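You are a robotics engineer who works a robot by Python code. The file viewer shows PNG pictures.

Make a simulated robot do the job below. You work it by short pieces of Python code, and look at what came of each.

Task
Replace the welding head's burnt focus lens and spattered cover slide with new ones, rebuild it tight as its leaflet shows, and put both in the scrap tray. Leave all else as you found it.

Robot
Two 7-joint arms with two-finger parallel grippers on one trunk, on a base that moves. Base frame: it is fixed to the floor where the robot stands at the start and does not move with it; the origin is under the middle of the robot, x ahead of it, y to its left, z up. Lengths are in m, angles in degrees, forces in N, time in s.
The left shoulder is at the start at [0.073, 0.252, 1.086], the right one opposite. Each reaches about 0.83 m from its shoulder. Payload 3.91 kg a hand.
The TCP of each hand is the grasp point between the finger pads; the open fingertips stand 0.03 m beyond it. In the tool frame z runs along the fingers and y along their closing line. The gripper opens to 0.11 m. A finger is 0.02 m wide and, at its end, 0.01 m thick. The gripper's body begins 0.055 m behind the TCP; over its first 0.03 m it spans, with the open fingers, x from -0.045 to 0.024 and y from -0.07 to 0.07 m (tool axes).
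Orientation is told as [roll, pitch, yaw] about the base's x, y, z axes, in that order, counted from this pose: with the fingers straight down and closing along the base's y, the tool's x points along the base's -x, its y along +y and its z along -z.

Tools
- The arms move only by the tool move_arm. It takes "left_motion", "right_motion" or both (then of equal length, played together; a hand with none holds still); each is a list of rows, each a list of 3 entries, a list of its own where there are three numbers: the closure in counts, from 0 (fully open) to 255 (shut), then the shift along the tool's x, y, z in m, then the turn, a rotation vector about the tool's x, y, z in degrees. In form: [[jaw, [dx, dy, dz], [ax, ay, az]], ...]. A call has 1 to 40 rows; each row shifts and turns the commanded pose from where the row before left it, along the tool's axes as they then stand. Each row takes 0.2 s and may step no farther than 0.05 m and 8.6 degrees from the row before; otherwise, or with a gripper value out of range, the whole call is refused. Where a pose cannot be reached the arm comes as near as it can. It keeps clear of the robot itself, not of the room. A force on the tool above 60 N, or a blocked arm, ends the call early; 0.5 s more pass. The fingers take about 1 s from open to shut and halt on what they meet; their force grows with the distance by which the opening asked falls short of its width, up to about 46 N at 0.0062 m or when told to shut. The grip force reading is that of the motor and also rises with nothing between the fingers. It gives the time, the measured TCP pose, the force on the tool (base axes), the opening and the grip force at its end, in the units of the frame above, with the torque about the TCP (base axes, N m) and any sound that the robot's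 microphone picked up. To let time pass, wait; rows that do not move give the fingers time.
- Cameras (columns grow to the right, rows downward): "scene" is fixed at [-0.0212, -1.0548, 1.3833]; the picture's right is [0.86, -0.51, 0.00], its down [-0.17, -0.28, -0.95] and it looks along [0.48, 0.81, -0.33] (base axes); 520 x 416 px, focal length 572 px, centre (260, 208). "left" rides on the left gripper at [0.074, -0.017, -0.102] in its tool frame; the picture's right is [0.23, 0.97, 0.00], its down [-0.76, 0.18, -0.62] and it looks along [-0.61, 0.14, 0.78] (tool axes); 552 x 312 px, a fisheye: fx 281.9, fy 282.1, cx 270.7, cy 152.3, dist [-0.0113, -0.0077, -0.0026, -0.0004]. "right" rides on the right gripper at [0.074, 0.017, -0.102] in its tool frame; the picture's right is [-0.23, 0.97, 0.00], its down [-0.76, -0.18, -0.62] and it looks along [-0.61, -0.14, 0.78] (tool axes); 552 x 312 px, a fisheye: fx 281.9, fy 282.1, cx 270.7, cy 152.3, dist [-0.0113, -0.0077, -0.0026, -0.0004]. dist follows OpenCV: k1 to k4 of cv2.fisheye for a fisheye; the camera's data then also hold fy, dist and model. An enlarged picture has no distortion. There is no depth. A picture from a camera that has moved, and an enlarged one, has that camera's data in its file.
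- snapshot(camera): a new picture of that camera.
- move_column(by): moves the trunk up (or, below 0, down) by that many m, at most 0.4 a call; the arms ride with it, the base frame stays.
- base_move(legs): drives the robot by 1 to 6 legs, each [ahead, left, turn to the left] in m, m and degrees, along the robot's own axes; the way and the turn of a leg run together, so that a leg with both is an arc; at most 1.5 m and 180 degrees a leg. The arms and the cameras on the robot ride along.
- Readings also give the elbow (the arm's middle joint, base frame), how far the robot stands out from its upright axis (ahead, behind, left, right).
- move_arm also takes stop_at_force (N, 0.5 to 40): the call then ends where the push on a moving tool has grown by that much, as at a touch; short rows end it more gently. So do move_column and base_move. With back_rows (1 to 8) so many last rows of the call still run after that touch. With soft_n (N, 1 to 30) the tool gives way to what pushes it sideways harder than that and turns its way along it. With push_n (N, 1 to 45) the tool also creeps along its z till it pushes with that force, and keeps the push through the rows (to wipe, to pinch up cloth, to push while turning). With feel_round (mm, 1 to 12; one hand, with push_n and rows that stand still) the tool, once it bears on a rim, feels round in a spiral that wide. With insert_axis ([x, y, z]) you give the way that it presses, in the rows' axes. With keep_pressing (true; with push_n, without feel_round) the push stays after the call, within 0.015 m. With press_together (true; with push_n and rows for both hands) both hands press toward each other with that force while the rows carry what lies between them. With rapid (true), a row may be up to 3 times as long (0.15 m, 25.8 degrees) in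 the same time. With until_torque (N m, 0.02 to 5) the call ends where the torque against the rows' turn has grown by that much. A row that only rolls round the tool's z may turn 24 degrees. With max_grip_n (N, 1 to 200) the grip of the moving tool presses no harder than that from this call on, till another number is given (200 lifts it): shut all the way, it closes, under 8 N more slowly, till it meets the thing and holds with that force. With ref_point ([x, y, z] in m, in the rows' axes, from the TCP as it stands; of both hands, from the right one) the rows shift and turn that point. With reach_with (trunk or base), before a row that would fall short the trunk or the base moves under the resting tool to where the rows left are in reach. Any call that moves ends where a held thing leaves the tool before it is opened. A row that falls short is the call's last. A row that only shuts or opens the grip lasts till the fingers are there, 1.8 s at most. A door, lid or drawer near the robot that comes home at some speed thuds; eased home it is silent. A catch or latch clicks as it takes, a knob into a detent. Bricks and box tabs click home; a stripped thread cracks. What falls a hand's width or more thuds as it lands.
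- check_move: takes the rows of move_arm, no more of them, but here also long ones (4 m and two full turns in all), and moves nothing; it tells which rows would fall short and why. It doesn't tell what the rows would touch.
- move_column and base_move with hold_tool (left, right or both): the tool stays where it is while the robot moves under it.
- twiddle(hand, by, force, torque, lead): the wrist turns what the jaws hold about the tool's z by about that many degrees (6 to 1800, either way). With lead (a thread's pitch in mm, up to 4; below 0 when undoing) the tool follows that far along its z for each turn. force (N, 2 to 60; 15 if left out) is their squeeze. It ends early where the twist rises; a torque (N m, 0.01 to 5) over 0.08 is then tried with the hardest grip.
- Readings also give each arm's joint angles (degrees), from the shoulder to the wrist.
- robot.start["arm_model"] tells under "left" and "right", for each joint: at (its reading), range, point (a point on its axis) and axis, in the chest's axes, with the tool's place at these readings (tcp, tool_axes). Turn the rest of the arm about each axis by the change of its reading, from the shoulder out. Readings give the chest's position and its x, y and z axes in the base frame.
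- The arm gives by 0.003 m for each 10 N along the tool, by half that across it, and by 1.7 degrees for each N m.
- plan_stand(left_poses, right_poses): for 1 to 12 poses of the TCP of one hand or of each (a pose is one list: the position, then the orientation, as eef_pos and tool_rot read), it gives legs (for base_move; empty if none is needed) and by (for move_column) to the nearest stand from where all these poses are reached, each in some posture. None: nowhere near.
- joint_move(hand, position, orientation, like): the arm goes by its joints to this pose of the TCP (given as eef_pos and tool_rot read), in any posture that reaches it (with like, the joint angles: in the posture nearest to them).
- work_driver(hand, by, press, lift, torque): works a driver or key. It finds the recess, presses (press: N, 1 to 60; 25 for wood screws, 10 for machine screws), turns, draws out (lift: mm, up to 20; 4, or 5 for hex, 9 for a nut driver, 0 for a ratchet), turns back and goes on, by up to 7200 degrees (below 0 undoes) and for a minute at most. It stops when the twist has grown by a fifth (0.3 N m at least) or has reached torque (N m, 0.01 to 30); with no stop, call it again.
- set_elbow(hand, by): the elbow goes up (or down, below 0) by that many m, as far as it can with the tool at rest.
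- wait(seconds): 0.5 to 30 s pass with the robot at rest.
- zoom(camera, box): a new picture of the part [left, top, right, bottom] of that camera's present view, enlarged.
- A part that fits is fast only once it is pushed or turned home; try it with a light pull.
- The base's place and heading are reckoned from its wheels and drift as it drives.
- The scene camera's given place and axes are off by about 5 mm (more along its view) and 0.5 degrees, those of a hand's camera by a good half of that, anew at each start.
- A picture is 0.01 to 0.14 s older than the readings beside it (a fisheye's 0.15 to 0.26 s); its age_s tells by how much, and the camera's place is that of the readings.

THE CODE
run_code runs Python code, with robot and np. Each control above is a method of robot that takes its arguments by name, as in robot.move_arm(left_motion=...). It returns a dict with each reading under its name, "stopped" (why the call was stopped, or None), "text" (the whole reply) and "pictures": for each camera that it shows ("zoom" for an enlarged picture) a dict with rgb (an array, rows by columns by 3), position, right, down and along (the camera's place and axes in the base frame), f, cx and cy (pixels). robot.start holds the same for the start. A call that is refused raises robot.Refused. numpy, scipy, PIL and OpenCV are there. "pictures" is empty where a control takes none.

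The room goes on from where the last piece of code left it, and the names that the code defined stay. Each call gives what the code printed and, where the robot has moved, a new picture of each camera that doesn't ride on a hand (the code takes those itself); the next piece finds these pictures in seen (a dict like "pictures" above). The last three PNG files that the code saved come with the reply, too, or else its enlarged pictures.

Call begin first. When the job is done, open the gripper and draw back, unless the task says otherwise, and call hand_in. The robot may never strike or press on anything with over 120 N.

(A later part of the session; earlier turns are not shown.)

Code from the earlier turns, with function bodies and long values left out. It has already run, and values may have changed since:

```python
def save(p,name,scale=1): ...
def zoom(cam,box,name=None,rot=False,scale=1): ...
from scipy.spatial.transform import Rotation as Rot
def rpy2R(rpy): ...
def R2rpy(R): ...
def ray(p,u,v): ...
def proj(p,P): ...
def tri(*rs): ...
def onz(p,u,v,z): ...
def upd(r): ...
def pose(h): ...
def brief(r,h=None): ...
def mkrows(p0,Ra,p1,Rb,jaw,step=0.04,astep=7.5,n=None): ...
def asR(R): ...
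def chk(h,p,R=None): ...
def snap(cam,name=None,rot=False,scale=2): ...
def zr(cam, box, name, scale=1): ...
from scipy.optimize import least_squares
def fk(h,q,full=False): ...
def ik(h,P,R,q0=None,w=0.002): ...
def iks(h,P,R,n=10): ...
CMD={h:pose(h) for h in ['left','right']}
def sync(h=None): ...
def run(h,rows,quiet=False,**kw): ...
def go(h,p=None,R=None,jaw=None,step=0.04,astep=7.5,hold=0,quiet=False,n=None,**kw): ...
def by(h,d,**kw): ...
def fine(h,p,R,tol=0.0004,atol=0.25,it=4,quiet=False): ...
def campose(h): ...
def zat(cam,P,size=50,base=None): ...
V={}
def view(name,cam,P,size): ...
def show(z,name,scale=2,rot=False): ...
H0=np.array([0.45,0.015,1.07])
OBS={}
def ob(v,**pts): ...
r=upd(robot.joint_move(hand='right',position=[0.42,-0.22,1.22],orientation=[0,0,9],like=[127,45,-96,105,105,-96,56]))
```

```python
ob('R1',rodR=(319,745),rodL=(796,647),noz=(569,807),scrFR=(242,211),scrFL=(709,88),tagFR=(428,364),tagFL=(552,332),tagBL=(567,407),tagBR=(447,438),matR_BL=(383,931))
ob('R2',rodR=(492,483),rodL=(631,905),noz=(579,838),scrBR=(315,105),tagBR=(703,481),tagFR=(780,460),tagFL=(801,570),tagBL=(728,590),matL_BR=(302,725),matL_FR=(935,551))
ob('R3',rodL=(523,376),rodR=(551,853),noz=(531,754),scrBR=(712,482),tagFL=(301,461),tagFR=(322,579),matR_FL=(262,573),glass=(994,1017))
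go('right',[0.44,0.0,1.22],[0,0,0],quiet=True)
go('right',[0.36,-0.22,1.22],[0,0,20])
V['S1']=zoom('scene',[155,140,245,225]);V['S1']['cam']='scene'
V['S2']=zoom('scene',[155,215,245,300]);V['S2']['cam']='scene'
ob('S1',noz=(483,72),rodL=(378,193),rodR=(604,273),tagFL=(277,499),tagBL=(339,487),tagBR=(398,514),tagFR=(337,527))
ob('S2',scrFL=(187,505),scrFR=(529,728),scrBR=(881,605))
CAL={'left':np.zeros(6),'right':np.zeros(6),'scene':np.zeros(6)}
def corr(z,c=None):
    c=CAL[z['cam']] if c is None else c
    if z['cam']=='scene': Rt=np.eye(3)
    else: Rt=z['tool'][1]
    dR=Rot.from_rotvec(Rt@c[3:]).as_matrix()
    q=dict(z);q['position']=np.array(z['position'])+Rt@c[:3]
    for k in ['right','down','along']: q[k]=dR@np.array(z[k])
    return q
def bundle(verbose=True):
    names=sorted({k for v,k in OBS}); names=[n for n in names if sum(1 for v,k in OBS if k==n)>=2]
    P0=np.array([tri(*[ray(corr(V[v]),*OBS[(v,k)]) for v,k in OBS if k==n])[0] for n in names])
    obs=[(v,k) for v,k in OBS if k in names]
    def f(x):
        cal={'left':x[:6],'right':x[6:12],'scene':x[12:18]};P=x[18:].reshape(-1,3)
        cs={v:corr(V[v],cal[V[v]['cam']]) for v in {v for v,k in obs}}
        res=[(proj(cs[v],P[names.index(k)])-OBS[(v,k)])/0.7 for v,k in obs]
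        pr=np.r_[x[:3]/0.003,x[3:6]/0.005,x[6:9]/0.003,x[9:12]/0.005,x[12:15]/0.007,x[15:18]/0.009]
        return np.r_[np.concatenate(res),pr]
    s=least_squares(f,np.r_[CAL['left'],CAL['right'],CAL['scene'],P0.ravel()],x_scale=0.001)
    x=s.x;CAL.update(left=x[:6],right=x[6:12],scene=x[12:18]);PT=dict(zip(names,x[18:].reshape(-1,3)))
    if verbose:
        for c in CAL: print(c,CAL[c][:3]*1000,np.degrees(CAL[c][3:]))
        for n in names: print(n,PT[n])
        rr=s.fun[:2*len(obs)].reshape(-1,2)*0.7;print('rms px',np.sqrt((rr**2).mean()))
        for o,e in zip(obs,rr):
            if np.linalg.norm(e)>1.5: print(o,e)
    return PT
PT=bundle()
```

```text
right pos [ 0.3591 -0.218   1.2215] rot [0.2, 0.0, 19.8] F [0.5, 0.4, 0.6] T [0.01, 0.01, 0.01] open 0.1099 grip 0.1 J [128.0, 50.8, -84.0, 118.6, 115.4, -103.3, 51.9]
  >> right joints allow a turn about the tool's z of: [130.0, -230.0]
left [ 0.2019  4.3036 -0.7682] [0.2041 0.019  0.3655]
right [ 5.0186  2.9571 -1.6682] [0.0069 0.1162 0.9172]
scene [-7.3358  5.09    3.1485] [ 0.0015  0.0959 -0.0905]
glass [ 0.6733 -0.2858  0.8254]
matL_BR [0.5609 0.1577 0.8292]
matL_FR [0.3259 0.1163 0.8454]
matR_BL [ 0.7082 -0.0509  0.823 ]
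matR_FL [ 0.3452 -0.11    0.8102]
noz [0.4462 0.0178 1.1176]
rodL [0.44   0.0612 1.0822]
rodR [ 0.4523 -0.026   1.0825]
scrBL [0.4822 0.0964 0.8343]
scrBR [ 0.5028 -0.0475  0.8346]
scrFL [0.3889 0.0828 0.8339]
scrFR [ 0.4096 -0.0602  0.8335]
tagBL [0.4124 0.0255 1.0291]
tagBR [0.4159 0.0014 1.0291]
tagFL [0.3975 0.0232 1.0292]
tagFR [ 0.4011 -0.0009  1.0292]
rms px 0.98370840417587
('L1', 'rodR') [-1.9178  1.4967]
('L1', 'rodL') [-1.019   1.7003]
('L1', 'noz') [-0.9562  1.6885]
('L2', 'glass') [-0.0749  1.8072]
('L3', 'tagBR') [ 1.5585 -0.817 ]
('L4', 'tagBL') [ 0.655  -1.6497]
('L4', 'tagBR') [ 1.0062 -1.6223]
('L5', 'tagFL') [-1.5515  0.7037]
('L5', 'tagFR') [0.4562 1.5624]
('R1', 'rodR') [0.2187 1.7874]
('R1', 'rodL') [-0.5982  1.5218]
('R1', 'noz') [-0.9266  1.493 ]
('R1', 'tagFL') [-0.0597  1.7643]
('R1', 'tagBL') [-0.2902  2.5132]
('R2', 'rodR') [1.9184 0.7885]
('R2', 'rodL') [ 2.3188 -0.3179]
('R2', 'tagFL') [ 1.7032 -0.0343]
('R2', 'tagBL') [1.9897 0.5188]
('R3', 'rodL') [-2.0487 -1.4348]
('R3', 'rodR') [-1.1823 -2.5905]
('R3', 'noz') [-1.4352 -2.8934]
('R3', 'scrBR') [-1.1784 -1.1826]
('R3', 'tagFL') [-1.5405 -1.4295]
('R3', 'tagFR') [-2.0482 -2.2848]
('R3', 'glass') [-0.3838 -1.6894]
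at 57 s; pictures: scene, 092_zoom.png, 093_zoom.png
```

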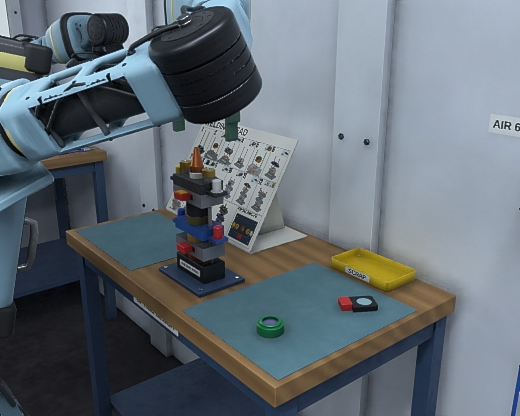

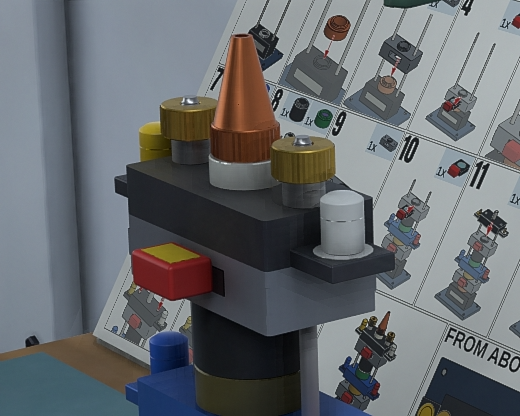

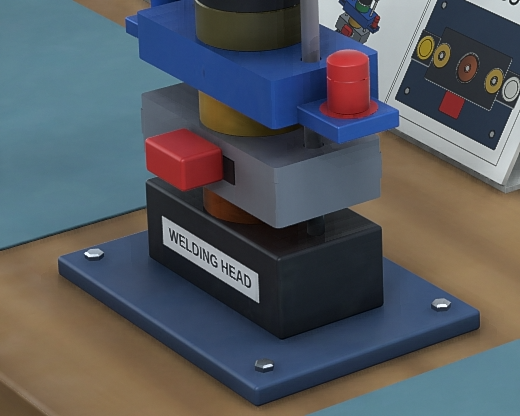

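```python
HC=np.r_[(PT['rodL'][:2]+PT['rodR'][:2])/2,0];YAW=8.05
RH=Rot.from_euler('z',YAW,degrees=True).as_matrix()
def W(x,y,z): return HC+RH@np.array([x,y,z],float)
def Hf(P): return RH.T@(np.array(P)-HC)
def rv(v,U,Wv): return ray(corr(V[v] if isinstance(v,str) else v),U/2-.25,Wv/2-.25)
def tv(**kw):
    P,e=tri(*[rv(v,*uv) for v,uv in kw.items()]);return Hf(P),np.round(e*1000,1)
def onpl(v,U,Wv,ax,val):
    o,d=rv(v,U,Wv);o=Hf(o);d=RH.T@d;return o+d*(val-o[ax])/d[ax]
for n in PT: print(n,Hf(PT[n]))
print('plate top FR',tv(S1=(528,440),L1=(318,347),R1=(237,553)))
print('plate top FL',tv(S1=(254,330),L1=(922,487),R1=(821,425),L5=(757,703)))
print('plate top BR',tv(S1=(745,392),R2=(322,403),L3=(418,222)))
print('plate top BL',tv(L2=(801,265),R2=(512,891),L3=(425,797),R3=(700,240)))
print('ear R top FR',tv(S1=(664,533),L1=(163,339),R1=(117,611)))
print('blue top FR',tv(S2=(548,160),L5=(422,367),L1=(419,207)))
print('blue top FL',tv(S2=(277,24),L5=(800,316),R1=(728,280)))
for n,uv in dict(plate_bot=(528,542),grey_bot=(535,671)).items(): print(n,onpl('S1',*uv,0,-0.027))
for n,uv in dict(h_topFR=(345,540),h_botFR=(346,598),h_topFL=(264,501)).items(): print(n,onpl('S1',*uv,0,-0.049))
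print('slot',onpl('S1',448,540,0,-0.027),onpl('S1',448,592,0,-0.027),onpl('L5',642,534,0,-0.027),onpl('L5',635,580,0,-0.027))
def cyl(v,cx,cy,Ul,Ur,Vfront):
    z=corr(V[v]);c=W(cx,cy,0);out=[]
    for U in (Ul,Ur):
        o,d=rv(v,U,Vfront[0]);dd=d[:2]/np.linalg.norm(d[:2]);q=c[:2]-o[:2];out.append(dd[0]*q[1]-dd[1]*q[0])
    r=abs(out[0]-out[1])/2;zs=[]
    for Vv in Vfront:
        o,d=rv(v,(Ul+Ur)/2,Vv);t=(np.linalg.norm(c[:2]-o[:2])-r)/np.linalg.norm(d[:2]);zs.append(o[2]+t*d[2])
    return 'dia',round(2*r,4),'off',round((out[0]+out[1])/2,4),'z',np.array(zs)
print('nutR',cyl('S1',0,-.044,542,671,[309,368]))
print('sleeveR',cyl('S1',0,-.044,564,651,[416]))
print('ceramic',cyl('S1',0,0,418,562,[326,380]))
print('cap',cyl('S1',0,-.072,641,729,[412,512]))
print('rod',cyl('S1',0,-.044,602,636,[700]))
print('tube',cyl('S1',0,0,387,615,[762,832]), cyl('S2',0,0,392,620,[26,101]))
```

```text
glass [ 0.1824 -0.3323  0.8254]
matL_BR [0.1332 0.1226 0.8292]
matL_FR [-0.1053  0.1145  0.8454]
matR_BL [ 0.2499 -0.1045  0.823 ]
matR_FL [-0.1179 -0.1122  0.8102]
noz [0.0001 0.0002 1.1176]
rodL [-0.      0.044   1.0822]
rodR [ 0.     -0.044   1.0825]
scrBL [0.0467 0.073  0.8343]
scrBR [ 0.047  -0.0724  0.8346]
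scrFL [-0.0476  0.0725  0.8339]
scrFR [-0.0471 -0.0719  0.8335]
tagBL [-0.0324  0.0125  1.0291]
tagBR [-0.0322 -0.0118  1.0291]
tagFL [-0.0474  0.0124  1.0292]
tagFR [-0.0472 -0.0121  1.0292]
plate top FR (array([-0.0276, -0.0549,  1.0539]), array([0.9, 0.8, 1.7]))
plate top FL (array([-0.0276,  0.0558,  1.0534]), array([1. , 1. , 0.9, 0.4]))
plate top BR (array([ 0.0273, -0.0555,  1.0547]), array([0. , 0.3, 0.3]))
plate top BL (array([0.0278, 0.0553, 1.0544]), array([1. , 0.7, 0.7, 0.8]))
ear R top FR (array([-0.0159, -0.0864,  1.0393]), array([1. , 0. , 0.9]))
blue top FR (array([-0.0268, -0.0556,  0.9536]), array([0.8, 0.6, 0.3]))
blue top FL (array([-0.0273,  0.0555,  0.9533]), array([0.7, 0.6, 0.9]))
plate_bot [-0.027 -0.054  1.032]
grey_bot [-0.027  -0.0549  1.004 ]
h_topFR [-0.049  -0.0175  1.0278]
h_botFR [-0.049  -0.0168  1.0148]
h_topFL [-0.049   0.0156  1.0282]
slot [-0.027  -0.0226  1.0246] [-0.027  -0.0217  1.0128] [-0.027   0.0227  1.0119] [-0.027   0.0231  1.0238]
nutR ('dia', np.float64(0.0268), 'off', np.float64(0.0006), 'z', array([1.0787, 1.0661]))
sleeveR ('dia', np.float64(0.0182), 'off', np.float64(0.0001), 'z', array([1.0545]))
ceramic ('dia', np.float64(0.0308), 'off', np.float64(-0.0003), 'z', array([1.0661, 1.0542]))
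cap ('dia', np.float64(0.018), 'off', np.float64(0.0007), 'z', array([1.0618, 1.0404]))
rod ('dia', np.float64(0.0072), 'off', np.float64(0.0006), 'z', array([0.9899]))
tube ('dia', np.float64(0.05), 'off', np.float64(-0.0016), 'z', array([0.9711, 0.955 ])) ('dia', np.float64(0.05), 'off', np.float64(-0.0005), 'z', array([0.9715, 0.9542]))
at 57 s; pictures: none, as the robot has not moved
```

```python
go('right',[0.45,-0.28,1.02],[0,0,59],jaw=150,hold=2)
P,R=pose('right'); z=zat('scene',P+[0,0,0.06],150); V['G1']=z; V['G1']['tp']=(P,R); show(z,'a.png')
go('right',[0.45,-0.28,1.02],[0,0,-31],hold=2)
P,R=pose('right'); z=zat('scene',P+[0,0,0.06],150); V['G2']=z; V['G2']['tp']=(P,R); show(z,'b.png')
```

```text
right pos [ 0.4475 -0.2801  1.0217] rot [0.1, -0.2, 59.0] F [-0.6, -0.4, 0.5] T [0.0, 0.0, -0.02] open 0.0451 grip 0.1 J [103.4, 55.3, -92.6, 108.6, 88.7, -87.0, -5.7]
  >> right joints allow a turn about the tool's z of: [170.0, -160.0]
right pos [ 0.4502 -0.2778  1.0219] rot [-0.1, 0.3, -31.1] F [-0.6, -0.8, -0.2] T [0.03, -0.02, -0.01] open 0.0451 grip 0.0 J [104.4, 54.9, -93.7, 108.1, 89.4, -86.7, 84.4]
  >> right joints allow a turn about the tool's z of: [80.0, -250.0]
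at 62 s; pictures: scene, a.png, b.png
```

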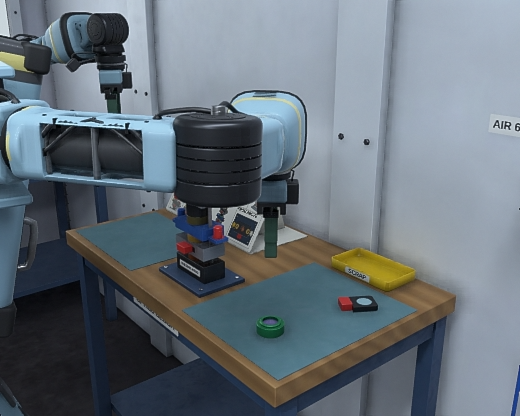

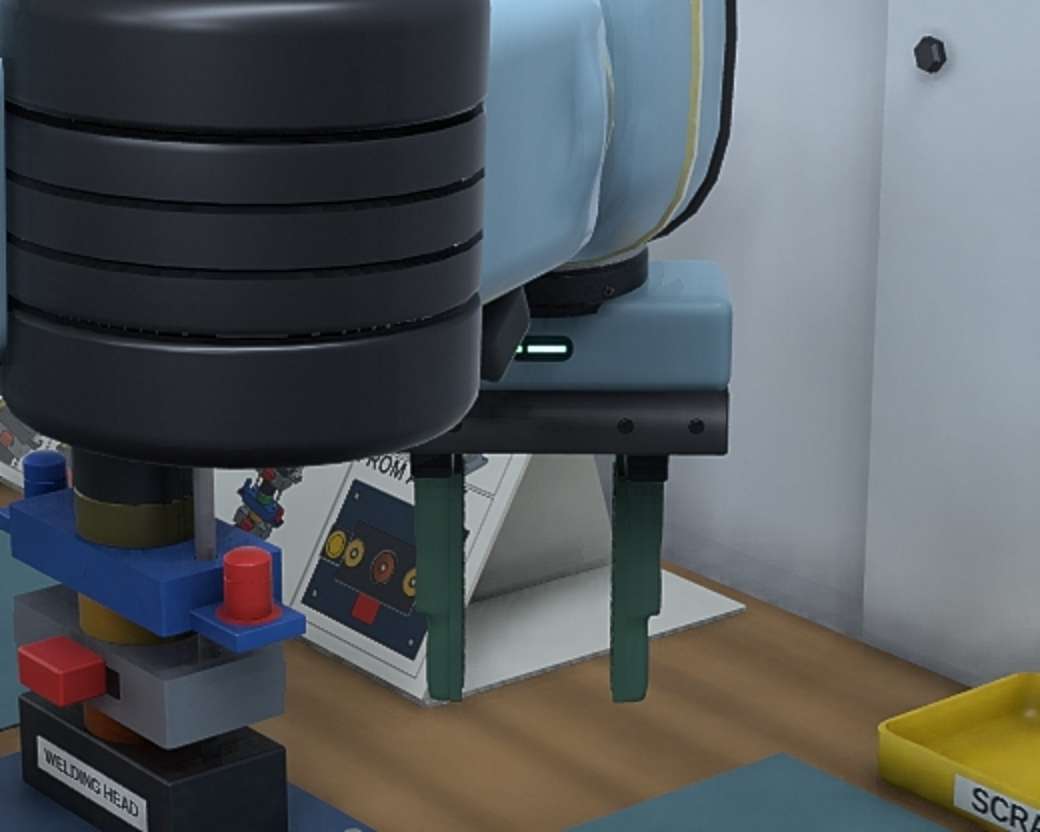

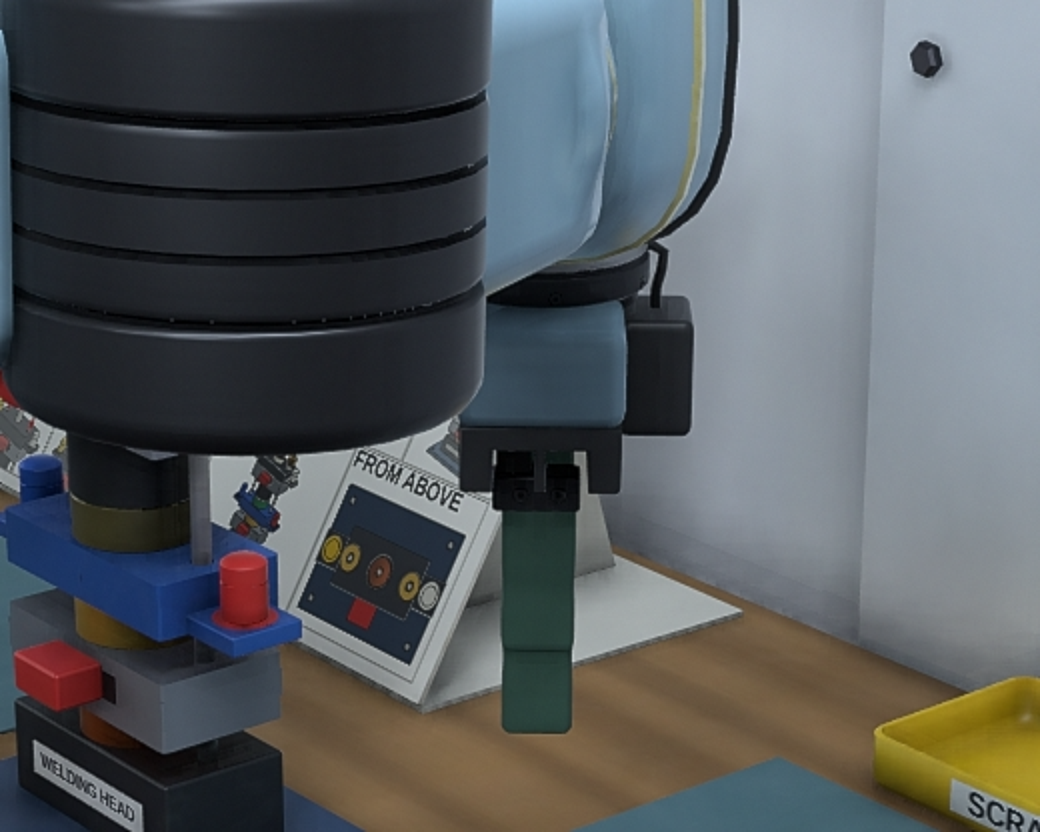

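```python
def intool(v,U,Wv,ax,val):
    o,d=rv(v,U,Wv);P,R=V[v]['tp'];o=R.T@(o-P);d=R.T@d;return (o+d*(val-o[ax])/d[ax])*1000
for n,uv in dict(tipRin=(612,700),tipRout=(644,700),stepRin=(648,616),stepRout=(660,614),topRout=(663,482),tipLin=(463,699),tipLout=(429,697),stepLout=(416,612)).items(): print(n,intool('G1',*uv,0,0.01))
for n,uv in dict(bodyR=(728,454)).items(): print(n,intool('G1',*uv,0,0.024))
for n,uv in dict(tipL=(502,733),tipR=(572,733)).items(): print(n,intool('G2',*uv,1,-0.0325))
for n,uv in dict(bL=(460,491),bR=(621,493)).items(): print(n,intool('G2',*uv,1,-0.06))
for n,uv in dict(box=(692,435)).items(): print(n,intool('G2',*uv,1,-0.02))
go('right',[0.40,-0.28,1.10],[0,0,0],jaw=0)
```

```text
tipRin [ 10.     -20.349   25.9342]
tipRout [ 10.     -30.1699  25.895 ]
stepRin [ 10.     -30.9057  -1.939 ]
stepRout [ 10.     -34.5408  -2.6087]
topRout [ 10.     -34.6319 -45.2747]
tipLin [10.     25.4034 25.7822]
tipLout [10.     35.8445 25.1547]
stepLout [10.     39.6537 -2.989 ]
bodyR [ 24.     -52.8234 -59.1412]
tipL [ 13.2094 -32.5     27.3103]
tipR [ -7.8884 -32.5     27.1343]
bL [ 25.6244 -60.     -59.8723]
bR [-20.1474 -60.     -59.6093]
box [-42.3629 -20.     -63.6853]
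right pos [ 0.399  -0.2791  1.1022] rot [0.0, 0.3, 0.1] F [-0.1, 0.8, 0.7] T [-0.02, 0.01, -0.01] open 0.1101 grip 0.1 J [114.5, 60.3, -89.9, 119.0, 98.5, -95.2, 59.0]
  >> right joints allow a turn about the tool's z of: [110.0, -230.0]
at 64 s; pictures: scene
```

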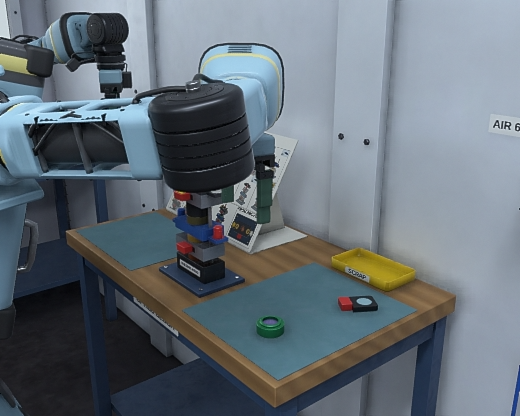

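```python
for P,rp in [([0.30,-0.42,0.93],[0,-30,0]),([0.42,-0.33,0.92],[0,-40,8])]:
    print(P);iks('right',P,rp,8)
chk('right',[0.33,-0.40,0.95],[0,-30,0])
```

```text
[0.3, -0.42, 0.93]
   [ -38.   60.   32.  140. -136.   63. -146.] margin 4 elbow [-0.0743 -0.5497  1.1163]
   [-25.  48.  29. 140.  44. -74.  22.] margin 4 elbow [-0.087  -0.5085  1.0478]
   [ 116.  -10.  131.  140.  -44.  -80. -142.] margin 4 elbow [ 0.359  -0.219   1.2712]
   [  58.  102.  -82.  140. -147.   42. -114.] margin 4 elbow [ 0.0036 -0.5839  1.2615]
   [ 35. 104. -62. 140.  29. -39.  74.] margin 4 elbow [ 0.0236 -0.5816  1.2849]
[0.42, -0.33, 0.92]
   [ 36.  74. -48. 129.  29. -54.  56.] margin 15 elbow [ 0.0902 -0.5654  1.1284]
   [  41.   75.  -53.  129. -152.   53. -122.] margin 12 elbow [ 0.0942 -0.5669  1.1359]
   [  13.    5.   16.  129. -160.   90.  165.] margin 4 elbow [ 0.0466 -0.2912  0.8968]
every row is in reach
at 64 s; pictures: scene
```

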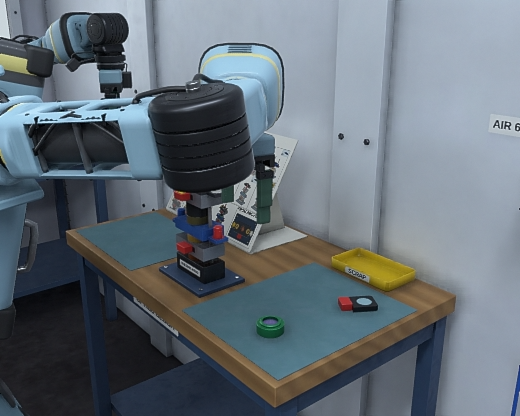

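```python
go('right',[0.43,-0.27,0.96],[0,0,8]); show(view('R4','right',[0.46,-0.265,0.84],110),'a.png')
go('right',[0.56,-0.29,0.96],[0,-20,0]); show(view('R5','right',[0.66,-0.285,0.83],110),'b.png')
go('right',[0.33,-0.40,0.95],[0,-30,20]); 
snap('right','c.png',rot=True)
```

```text
right pos [ 0.4313 -0.2711  0.9609] rot [-0.1, 0.2, 7.8] F [-0.1, 0.1, -0.5] T [0.01, 0.01, -0.03] open 0.1101 grip 0.1 J [98.9, 55.0, -96.9, 111.3, 82.9, -80.7, 49.3]
  >> right joints allow a turn about the tool's z of: [120.0, -220.0]
right pos [ 0.5618 -0.2879  0.9585] rot [-0.1, -19.7, 0.0] F [0.2, 1.3, -0.3] T [-0.01, 0.04, -0.02] open 0.1101 grip 0.1 J [96.5, 49.1, -94.4, 94.2, 68.6, -66.8, 50.3]
  >> right joints allow a turn about the tool's z of: [130.0, -220.0]
right pos [ 0.3305 -0.3998  0.9534] rot [0.2, -29.9, 19.9] F [0.4, -0.3, -1.3] T [0.01, 0.0, -0.01] open 0.1101 grip 0.1 J [91.3, 99.8, -103.7, 134.8, 59.1, -42.0, 25.7]
  >> right joints allow a turn about the tool's z of: [150.0, -200.0]
at 69 s; pictures: scene, a.png, b.png, c.png
```

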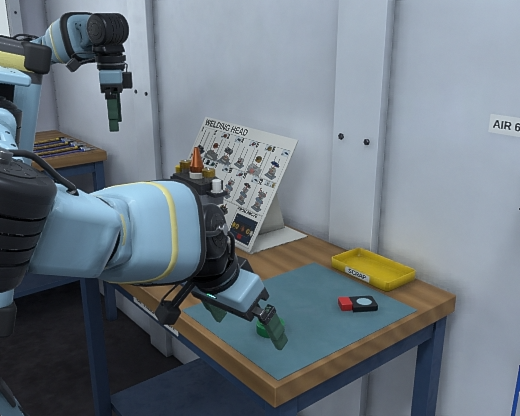

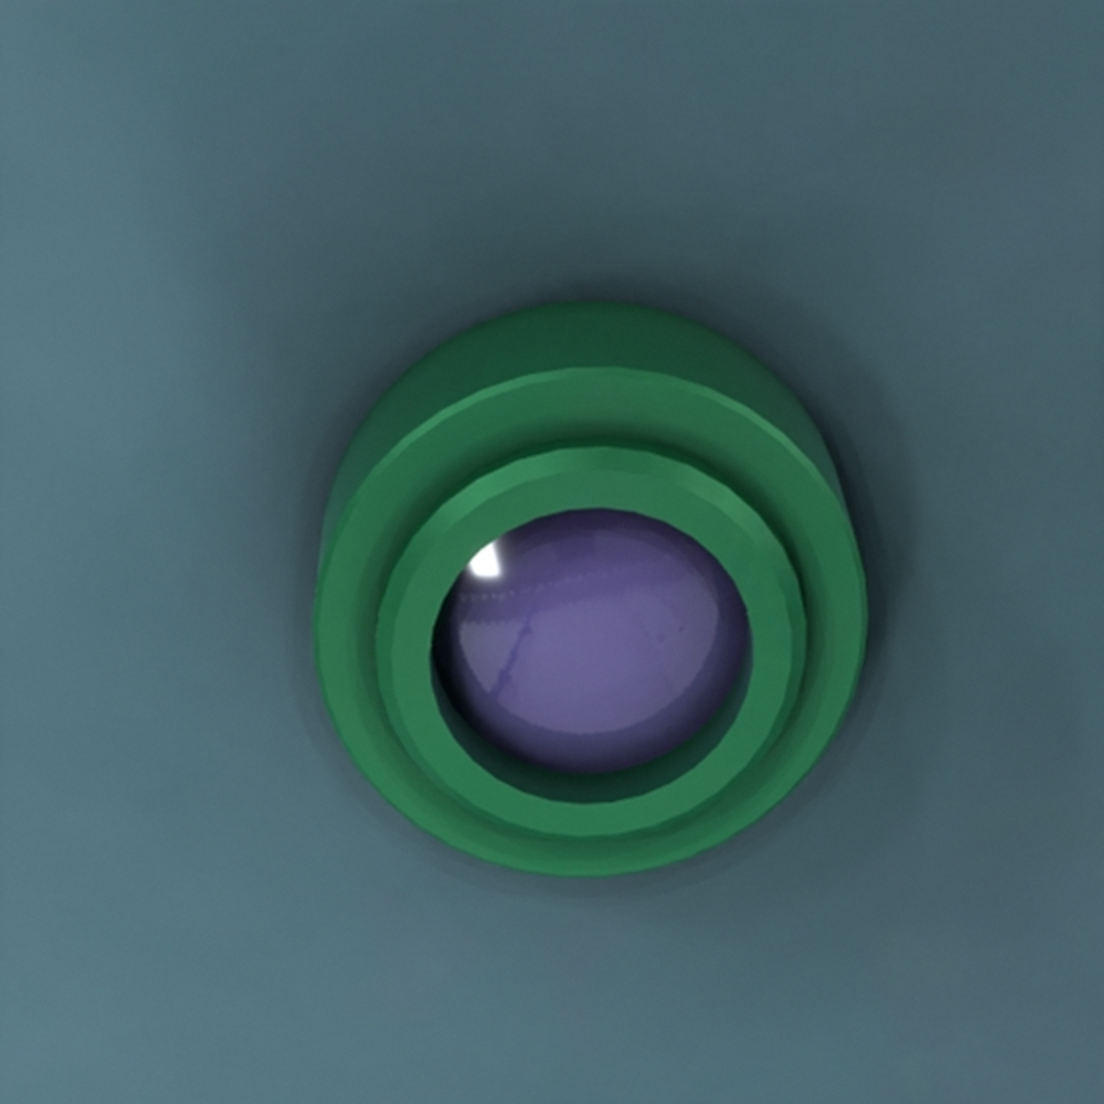

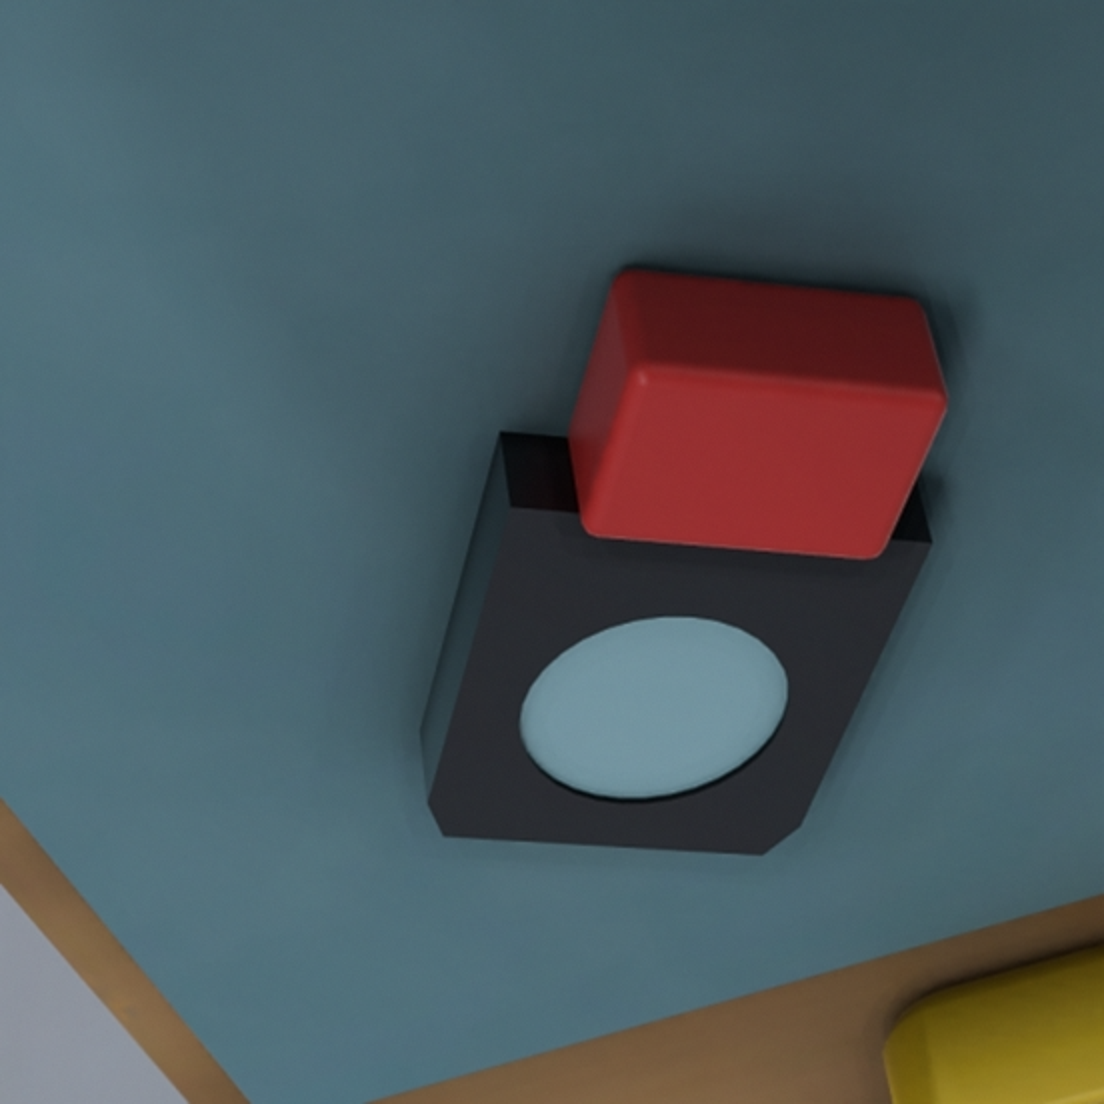

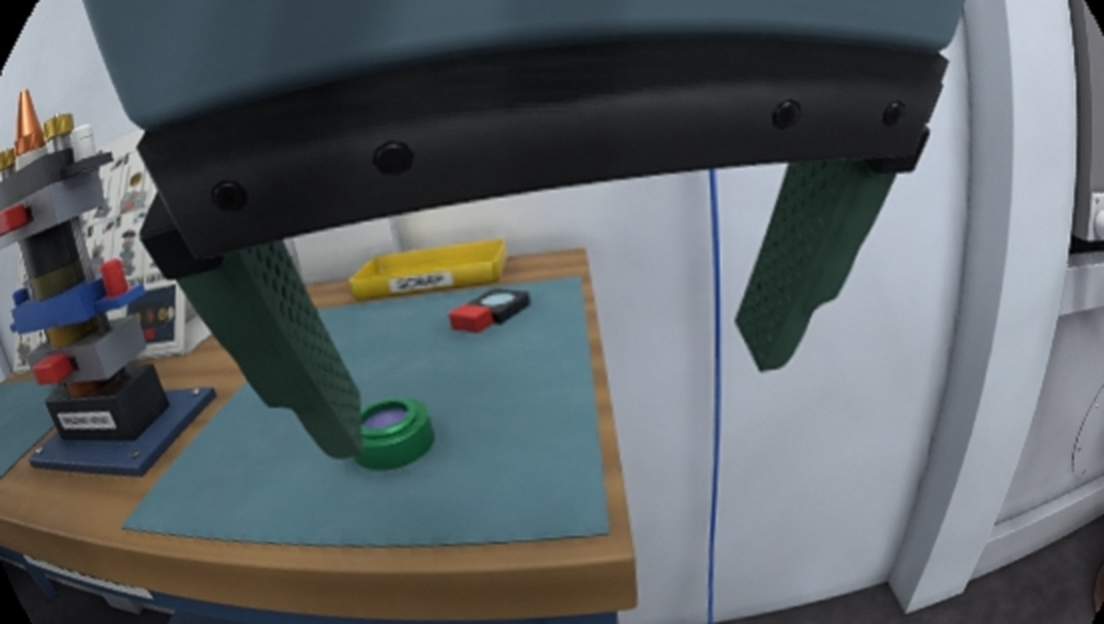

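```python
go('right',[0.26,-0.44,0.93],[0,-25,20]); 
r=upd(robot.set_elbow(hand='right',by=-0.10)); sync('right'); brief(r,'right')
sync('left')
go('left',[0.42,0.25,1.0],[0,0,8],jaw=255)
go('left',[0.42,0.25,0.868],[0,0,8],hold=2)
r=by('left',[0,0,-0.025],step=0.001,stop_at_force=3)
r=upd(robot.wait(seconds=0.6)); brief(r,'left'); print(r['left_mean force'])
```

```text
right pos [ 0.2574 -0.438   0.9341] rot [-0.1, -25.0, 19.7] F [0.7, 0.3, 0.3] T [0.0, -0.02, -0.01] open 0.1101 grip 0.0 J [84.4, 111.7, -104.3, 136.6, 63.8, -38.1, 13.2]
  >> right joints allow a turn about the tool's z of: [170.0, -340.0]
right pos [ 0.2589 -0.4396  0.9342] rot [0.0, -25.0, 19.7] F [-0.3, -0.7, 0.4] T [0.03, 0.01, 0.02] open 0.1101 grip 0.1 J [126.5, 122.1, -131.8, 136.5, 65.4, -58.7, 0.4]
left pos [0.4212 0.2515 1.0014] rot [0.0, 0.0, 8.0] F [-0.2, -0.6, 0.5] T [-0.01, -0.02, -0.01] open 0.0 grip 35.2 J [97.9, 54.2, -89.4, 114.8, 84.7, -87.5, 68.6]
  >> left joints allow a turn about the tool's z of: [240.0, -100.0]
left pos [0.4192 0.2508 0.8643] rot [0.0, 0.1, 7.8] F [-0.1, 0.4, -0.1] T [0.0, 0.0, -0.01] open 0.0 grip 35.9 J [84.8, 50.5, -95.9, 107.2, 71.3, -74.0, 67.8]
  >> left joints allow a turn about the tool's z of: [240.0, -110.0]
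left pos [0.4191 0.2535 0.8518] rot [0.0, 0.0, 7.8] F [-0.1, 0.2, -0.8] T [0.0, 0.0, 0.03] open 0.0 grip 35.4 J [83.5, 50.2, -96.1, 105.7, 70.3, -72.8, 67.1]
STOPPED stopped in row 16 (left hand): the force on the tool changed by as much as was asked; the commanded pose now lies on the row's line, as far along as the tool got
  >> left joints allow a turn about the tool's z of: [240.0, -110.0] | stopped in row 16 (left hand): the force on the tool changed by as much as was asked; the commanded pose now lies on the row's line, as far along as the tool got
left pos [0.4191 0.2536 0.8518] rot [0.0, 0.0, 7.8] F [-0.6, -0.1, 0.2] T [-0.01, 0.03, 0.07] open 0.0 grip 35.1 J [83.5, 50.2, -96.1, 105.7, 70.3, -72.8, 67.1]
[0.21, 0.04, -0.05]
at 79 s; pictures: scene
```

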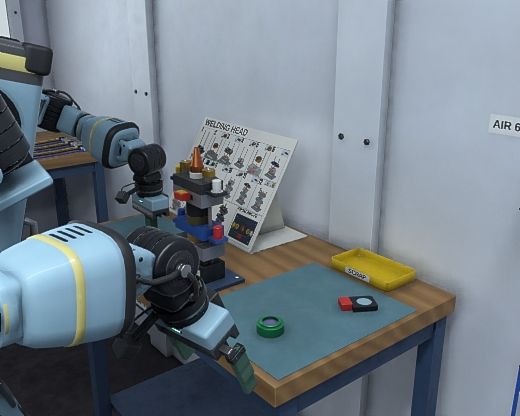

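```python
ZT=0.8215
def cnt(w): return int(round(255*(1-w/0.11)))
def mean(h,t=0.6):
    r=upd(robot.wait(seconds=t)); return np.array(r[h+'_mean force'])
def ft(h,n=3):
    F=[];T=[]
    for i in range(n):
        r=upd(robot.wait(seconds=0.5));F.append(r[h+'_mean force']);T.append(r[h+'_ft_torque'])
    return np.mean(F,0),np.mean(T,0)
go('left',[0.42,0.25,1.0],[0,0,8],quiet=True)
go('left',[0.42,0.22,1.19],[0,0,YAW-90],quiet=True)
sync('left')
go('left',W(0,0.044,1.19),[0,0,YAW-90],quiet=True)
go('left',W(0,0.044,1.125),hold=2); fine('left',W(0,0.044,1.122),[0,0,YAW-90])
z=zat('scene',W(0,0.02,1.08),70);show(z,'a.png')
r=by('left',[0,0,-0.015],step=0.0007,stop_at_force=3)
print(mean('left'),pose('left')[0])
by('left',[0,0,0.015])
```

```text
left pos [0.4407 0.0594 1.1269] rot [0.0, 0.4, -81.9] F [0.8, -0.2, 0.0] T [-0.03, 0.03, -0.03] open 0.0 grip 35.8 J [113.7, 22.2, -86.5, 98.6, 99.4, -95.9, -4.8]
  >> left joints allow a turn about the tool's z of: [160.0, -180.0]
fine 3 err mm [-0.5061  0.1161  0.2   ] rot [  0.3   0.1 -82.1] cmd-meas [ 0.1258 -1.2877 -1.36  ]
left pos [0.4381 0.0596 1.111 ] rot [0.3, 0.1, -82.1] F [0.7, 0.8, 0.0] T [0.0, -0.02, 0.02] open 0.0 grip 35.2 J [112.6, 22.7, -88.1, 100.1, 98.0, -93.7, -4.2]
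STOPPED stopped in row 17 (left hand): the force on the tool changed by as much as was asked; the commanded pose now lies on the row's line, as far along as the tool got
  >> left joints allow a turn about the tool's z of: [160.0, -180.0] | stopped in row 17 (left hand): the force on the tool changed by as much as was asked; the commanded pose now lies on the row's line, as far along as the tool got
[-0.17  0.25  0.25] [0.4378 0.0601 1.1108]
left pos [0.4395 0.0603 1.1274] rot [0.4, 0.1, -82.0] F [0.2, 0.5, 0.4] T [0.03, -0.04, 0.03] open 0.0 grip 35.4 J [113.8, 22.6, -87.0, 99.2, 99.3, -95.1, -4.7]
  >> left joints allow a turn about the tool's z of: [160.0, -180.0]
at 93 s; pictures: scene, a.png
```

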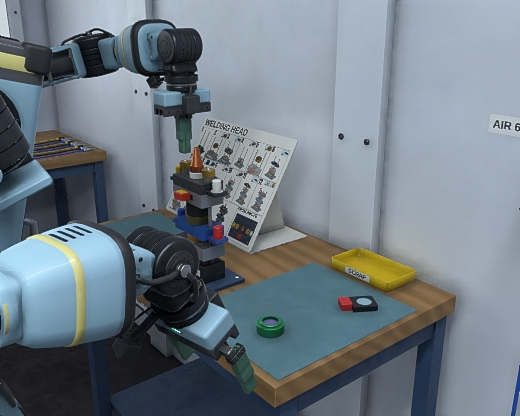

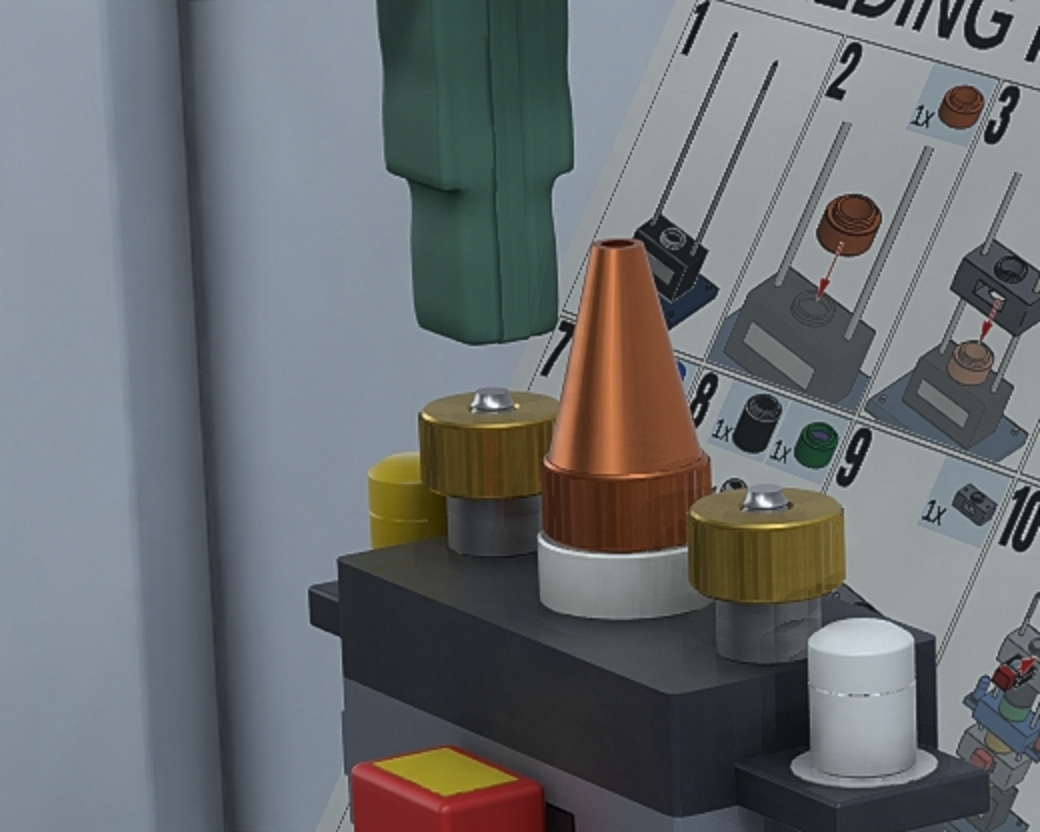

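```python
DZ=-0.001
go('left',W(0,0.044,1.125),[0,0,YAW-90],jaw=cnt(0.040),hold=3,quiet=True)
go('left',W(0,0.044,1.098),step=0.01,hold=1,quiet=True); fine('left',W(0,0.044,1.0975),[0,0,YAW-90])
F0,T0=ft('left');print(F0,T0)
z=zat('scene',W(0,0.02,1.08),70);show(z,'a.png')
z=zat('left',W(0,0.044,1.075),110);show(z,'b.png')
r=go('left',jaw=255,hold=3,max_grip_n=20)
F,T=ft('left');print(RH.T@(F-F0),T-T0,Hf(pose('left')[0]))
```

```text
fine 3 err mm [ 0.2939  0.0161 -1.6   ] rot [ -0.3  -0.1 -82. ] cmd-meas [-0.9142 -1.2677  0.82  ]
[-0.05   -0.0333 -0.0067] [-0.0033  0.      0.    ]
left pos [0.4395 0.0626 1.0962] rot [-0.1, -0.1, -81.7] F [2.7, 0.5, 0.7] T [-0.02, -0.05, -0.02] open 0.0265 grip 16.7 J [110.7, 23.1, -88.2, 100.2, 96.5, -93.1, -4.2]
  >> left joints allow a turn about the tool's z of: [160.0, -180.0]
[3.3864 0.0934 0.1467] [ 0.01 -0.05 -0.  ] [-0.0003  0.0455  1.0962]
at 102 s; pictures: scene, a.png, b.png
```

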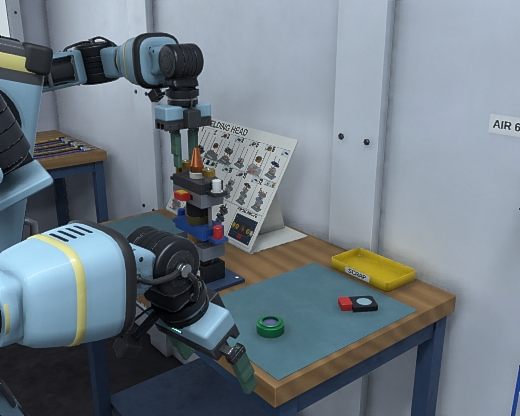

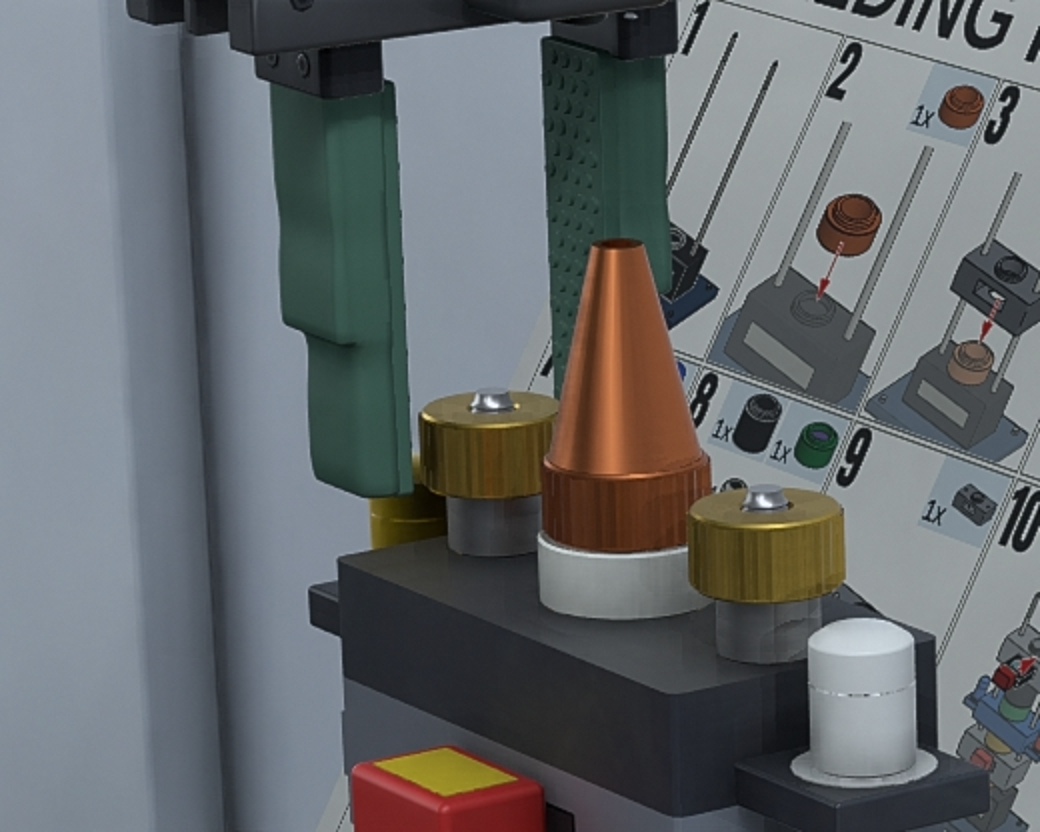

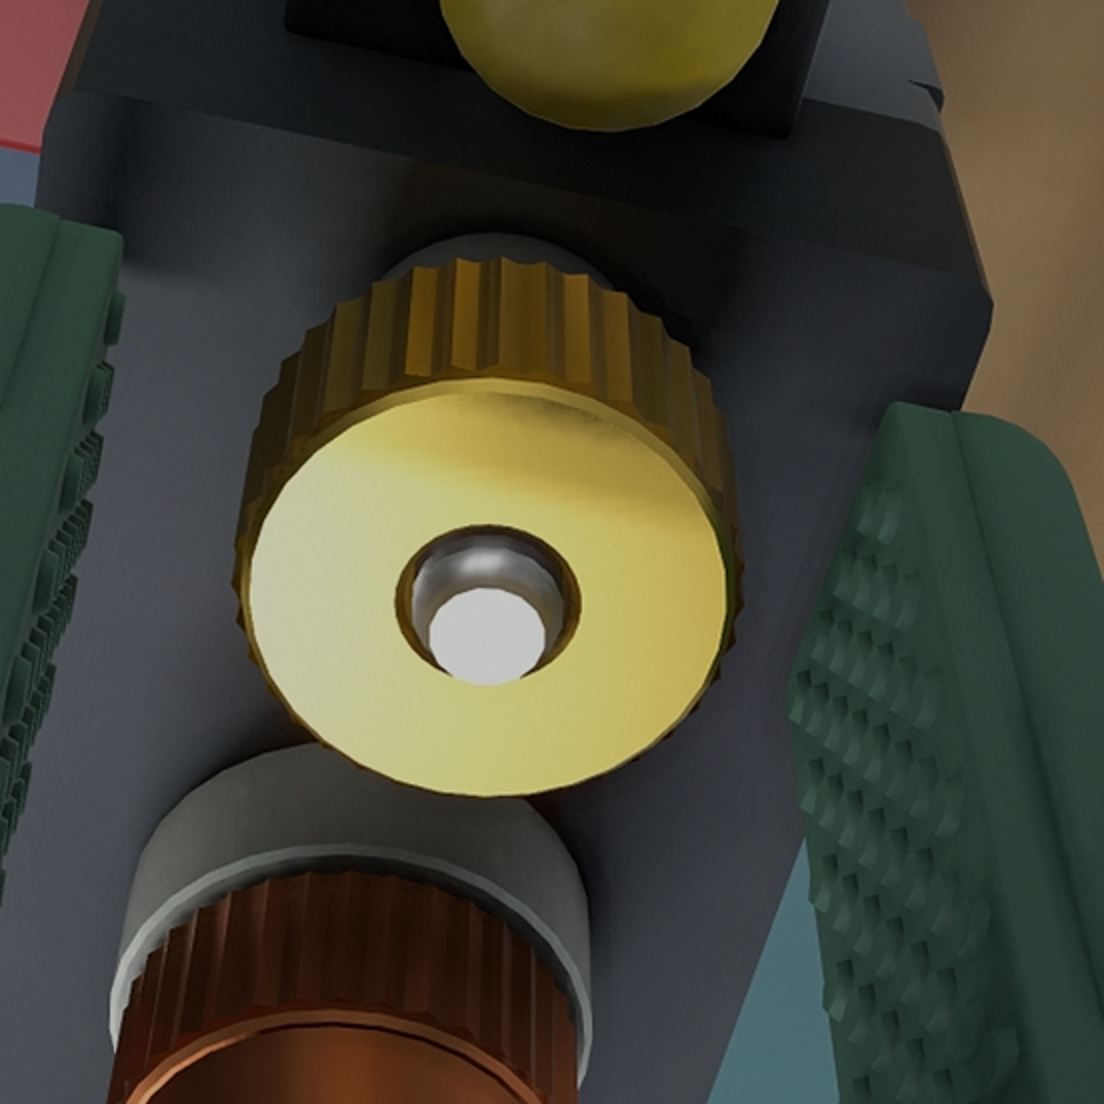

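```python
OPN=cnt(0.036)
def Rz(a): return rpy2R([0,0,a])
go('left',jaw=OPN,hold=2,quiet=True)
go('left',W(0,0.044,1.099)+(CMD['left'][0]-pose('left')[0])*0,Rz(YAW-90-45),quiet=True,hold=1)
fine('left',W(0,0.044,1.0985),Rz(YAW-90-45),tol=0.0007,atol=0.5)
r=go('left',jaw=255,hold=3,max_grip_n=200)
F,T=ft('left',2);print(RH.T@F,T,Hf(pose('left')[0]))
for i in range(10):
    r=run('left',[[255,[0,0,0],[0,0,-1.0]]],quiet=True,until_torque=1.5)
    print(r['left_tool_rot'],r['left_ft_torque'],r['left_force'],r['left_opening'])
    if r['stopped']: break
```

```text
fine 3 err mm [ 0.6939 -0.3839 -0.6   ] rot [   0.    -0.1 -126.8] cmd-meas [-1.7142 -1.7477  2.46  ]
left pos [0.4409 0.0605 1.098 ] rot [0.0, 0.3, -126.7] F [1.9, 0.2, -0.3] T [-0.02, -0.02, -0.01] open 0.0253 grip 46.1 J [110.3, 22.7, -87.3, 99.9, 95.9, -94.2, -49.2]
  >> left joints allow a turn about the tool's z of: [120.0, -220.0]
[ 1.4084 -0.3608  0.4   ] [-0.025 -0.005  0.005] [0.0008 0.0432 1.098 ]
[0.1, 0.4, -126.6] [-0.01, -0.04, -0.18] [2.3, 1.5, 0.4] 0.0253
[0.1, 0.5, -125.2] [0.0, -0.01, -0.28] [4.4, 0.0, -0.2] 0.0253
[0.2, 0.5, -124.7] [0.06, -0.02, -0.34] [3.8, 0.5, 0.8] 0.0253
[0.2, 0.2, -124.0] [0.09, -0.03, -0.42] [2.9, 1.2, -0.5] 0.0253
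[0.2, 0.3, -123.0] [0.05, -0.03, -0.5] [0.4, 0.0, -0.1] 0.0253
[0.2, 0.3, -121.7] [0.01, 0.0, -0.46] [0.5, -0.1, 0.3] 0.0253
[0.2, 0.3, -121.1] [-0.03, 0.01, -0.47] [-0.3, -0.1, -0.1] 0.0253
[0.2, 0.3, -119.8] [-0.07, 0.0, -0.47] [0.9, -2.6, -0.9] 0.0253
[0.2, 0.1, -118.3] [-0.04, -0.07, -0.32] [-1.0, -2.6, -3.3] 0.0253
[0.2, 0.2, -117.9] [0.01, 0.01, -0.5] [-1.3, -2.2, 0.0] 0.0254
at 114 s; pictures: scene
```

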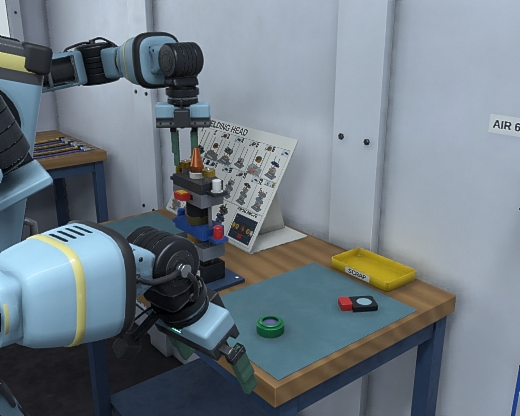

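```python
for i in range(10):
    r=run('left',[[255,[0,0,0],[0,0,-4.0]]]*2,quiet=True,until_torque=1.0)
    print(r['left_tool_rot'],r['left_ft_torque'],r['left_force'],r['left_opening'],Hf(r['left_eef_pos']))
    if r['stopped']: break
z=zat('scene',W(0,0.02,1.08),70);show(z,'a.png')
```

```text
[0.2, 0.1, -109.6] [0.0, -0.01, -0.38] [-0.5, 0.5, -0.1] 0.0254 [-0.0011  0.0425  1.0989]
[0.2, 0.1, -101.5] [-0.02, 0.01, -0.26] [2.0, -0.8, 0.9] 0.0254 [-0.0011  0.0424  1.0989]
[0.3, 0.3, -93.0] [0.0, -0.07, -0.2] [4.8, -1.4, 0.9] 0.0254 [-0.0011  0.0424  1.0989]
[0.3, 0.2, -85.0] [-0.04, -0.01, -0.15] [2.5, -0.3, 0.2] 0.0254 [-0.001   0.0423  1.0989]
[0.3, 0.0, -77.0] [0.05, -0.03, -0.18] [3.7, -0.3, 0.3] 0.0254 [-0.001   0.0424  1.099 ]
[0.4, -0.1, -69.1] [0.01, 0.03, -0.16] [2.1, -1.8, 0.3] 0.0254 [-0.0009  0.0424  1.099 ]
[0.4, -0.1, -61.1] [-0.03, 0.02, -0.13] [2.5, -2.2, -2.8] 0.0254 [-0.0009  0.0424  1.099 ]
[0.5, -0.1, -53.1] [-0.02, -0.03, -0.08] [3.8, -0.4, -2.5] 0.0254 [-0.0009  0.0424  1.099 ]
[0.3, -0.2, -44.9] [0.0, -0.06, -0.06] [2.4, 0.5, -1.8] 0.0254 [-0.0009  0.0424  1.0991]
[0.5, -0.3, -37.1] [-0.03, 0.01, -0.07] [2.5, -1.2, -2.5] 0.0254 [-0.0008  0.0425  1.0991]
at 121 s; pictures: scene, a.png
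```

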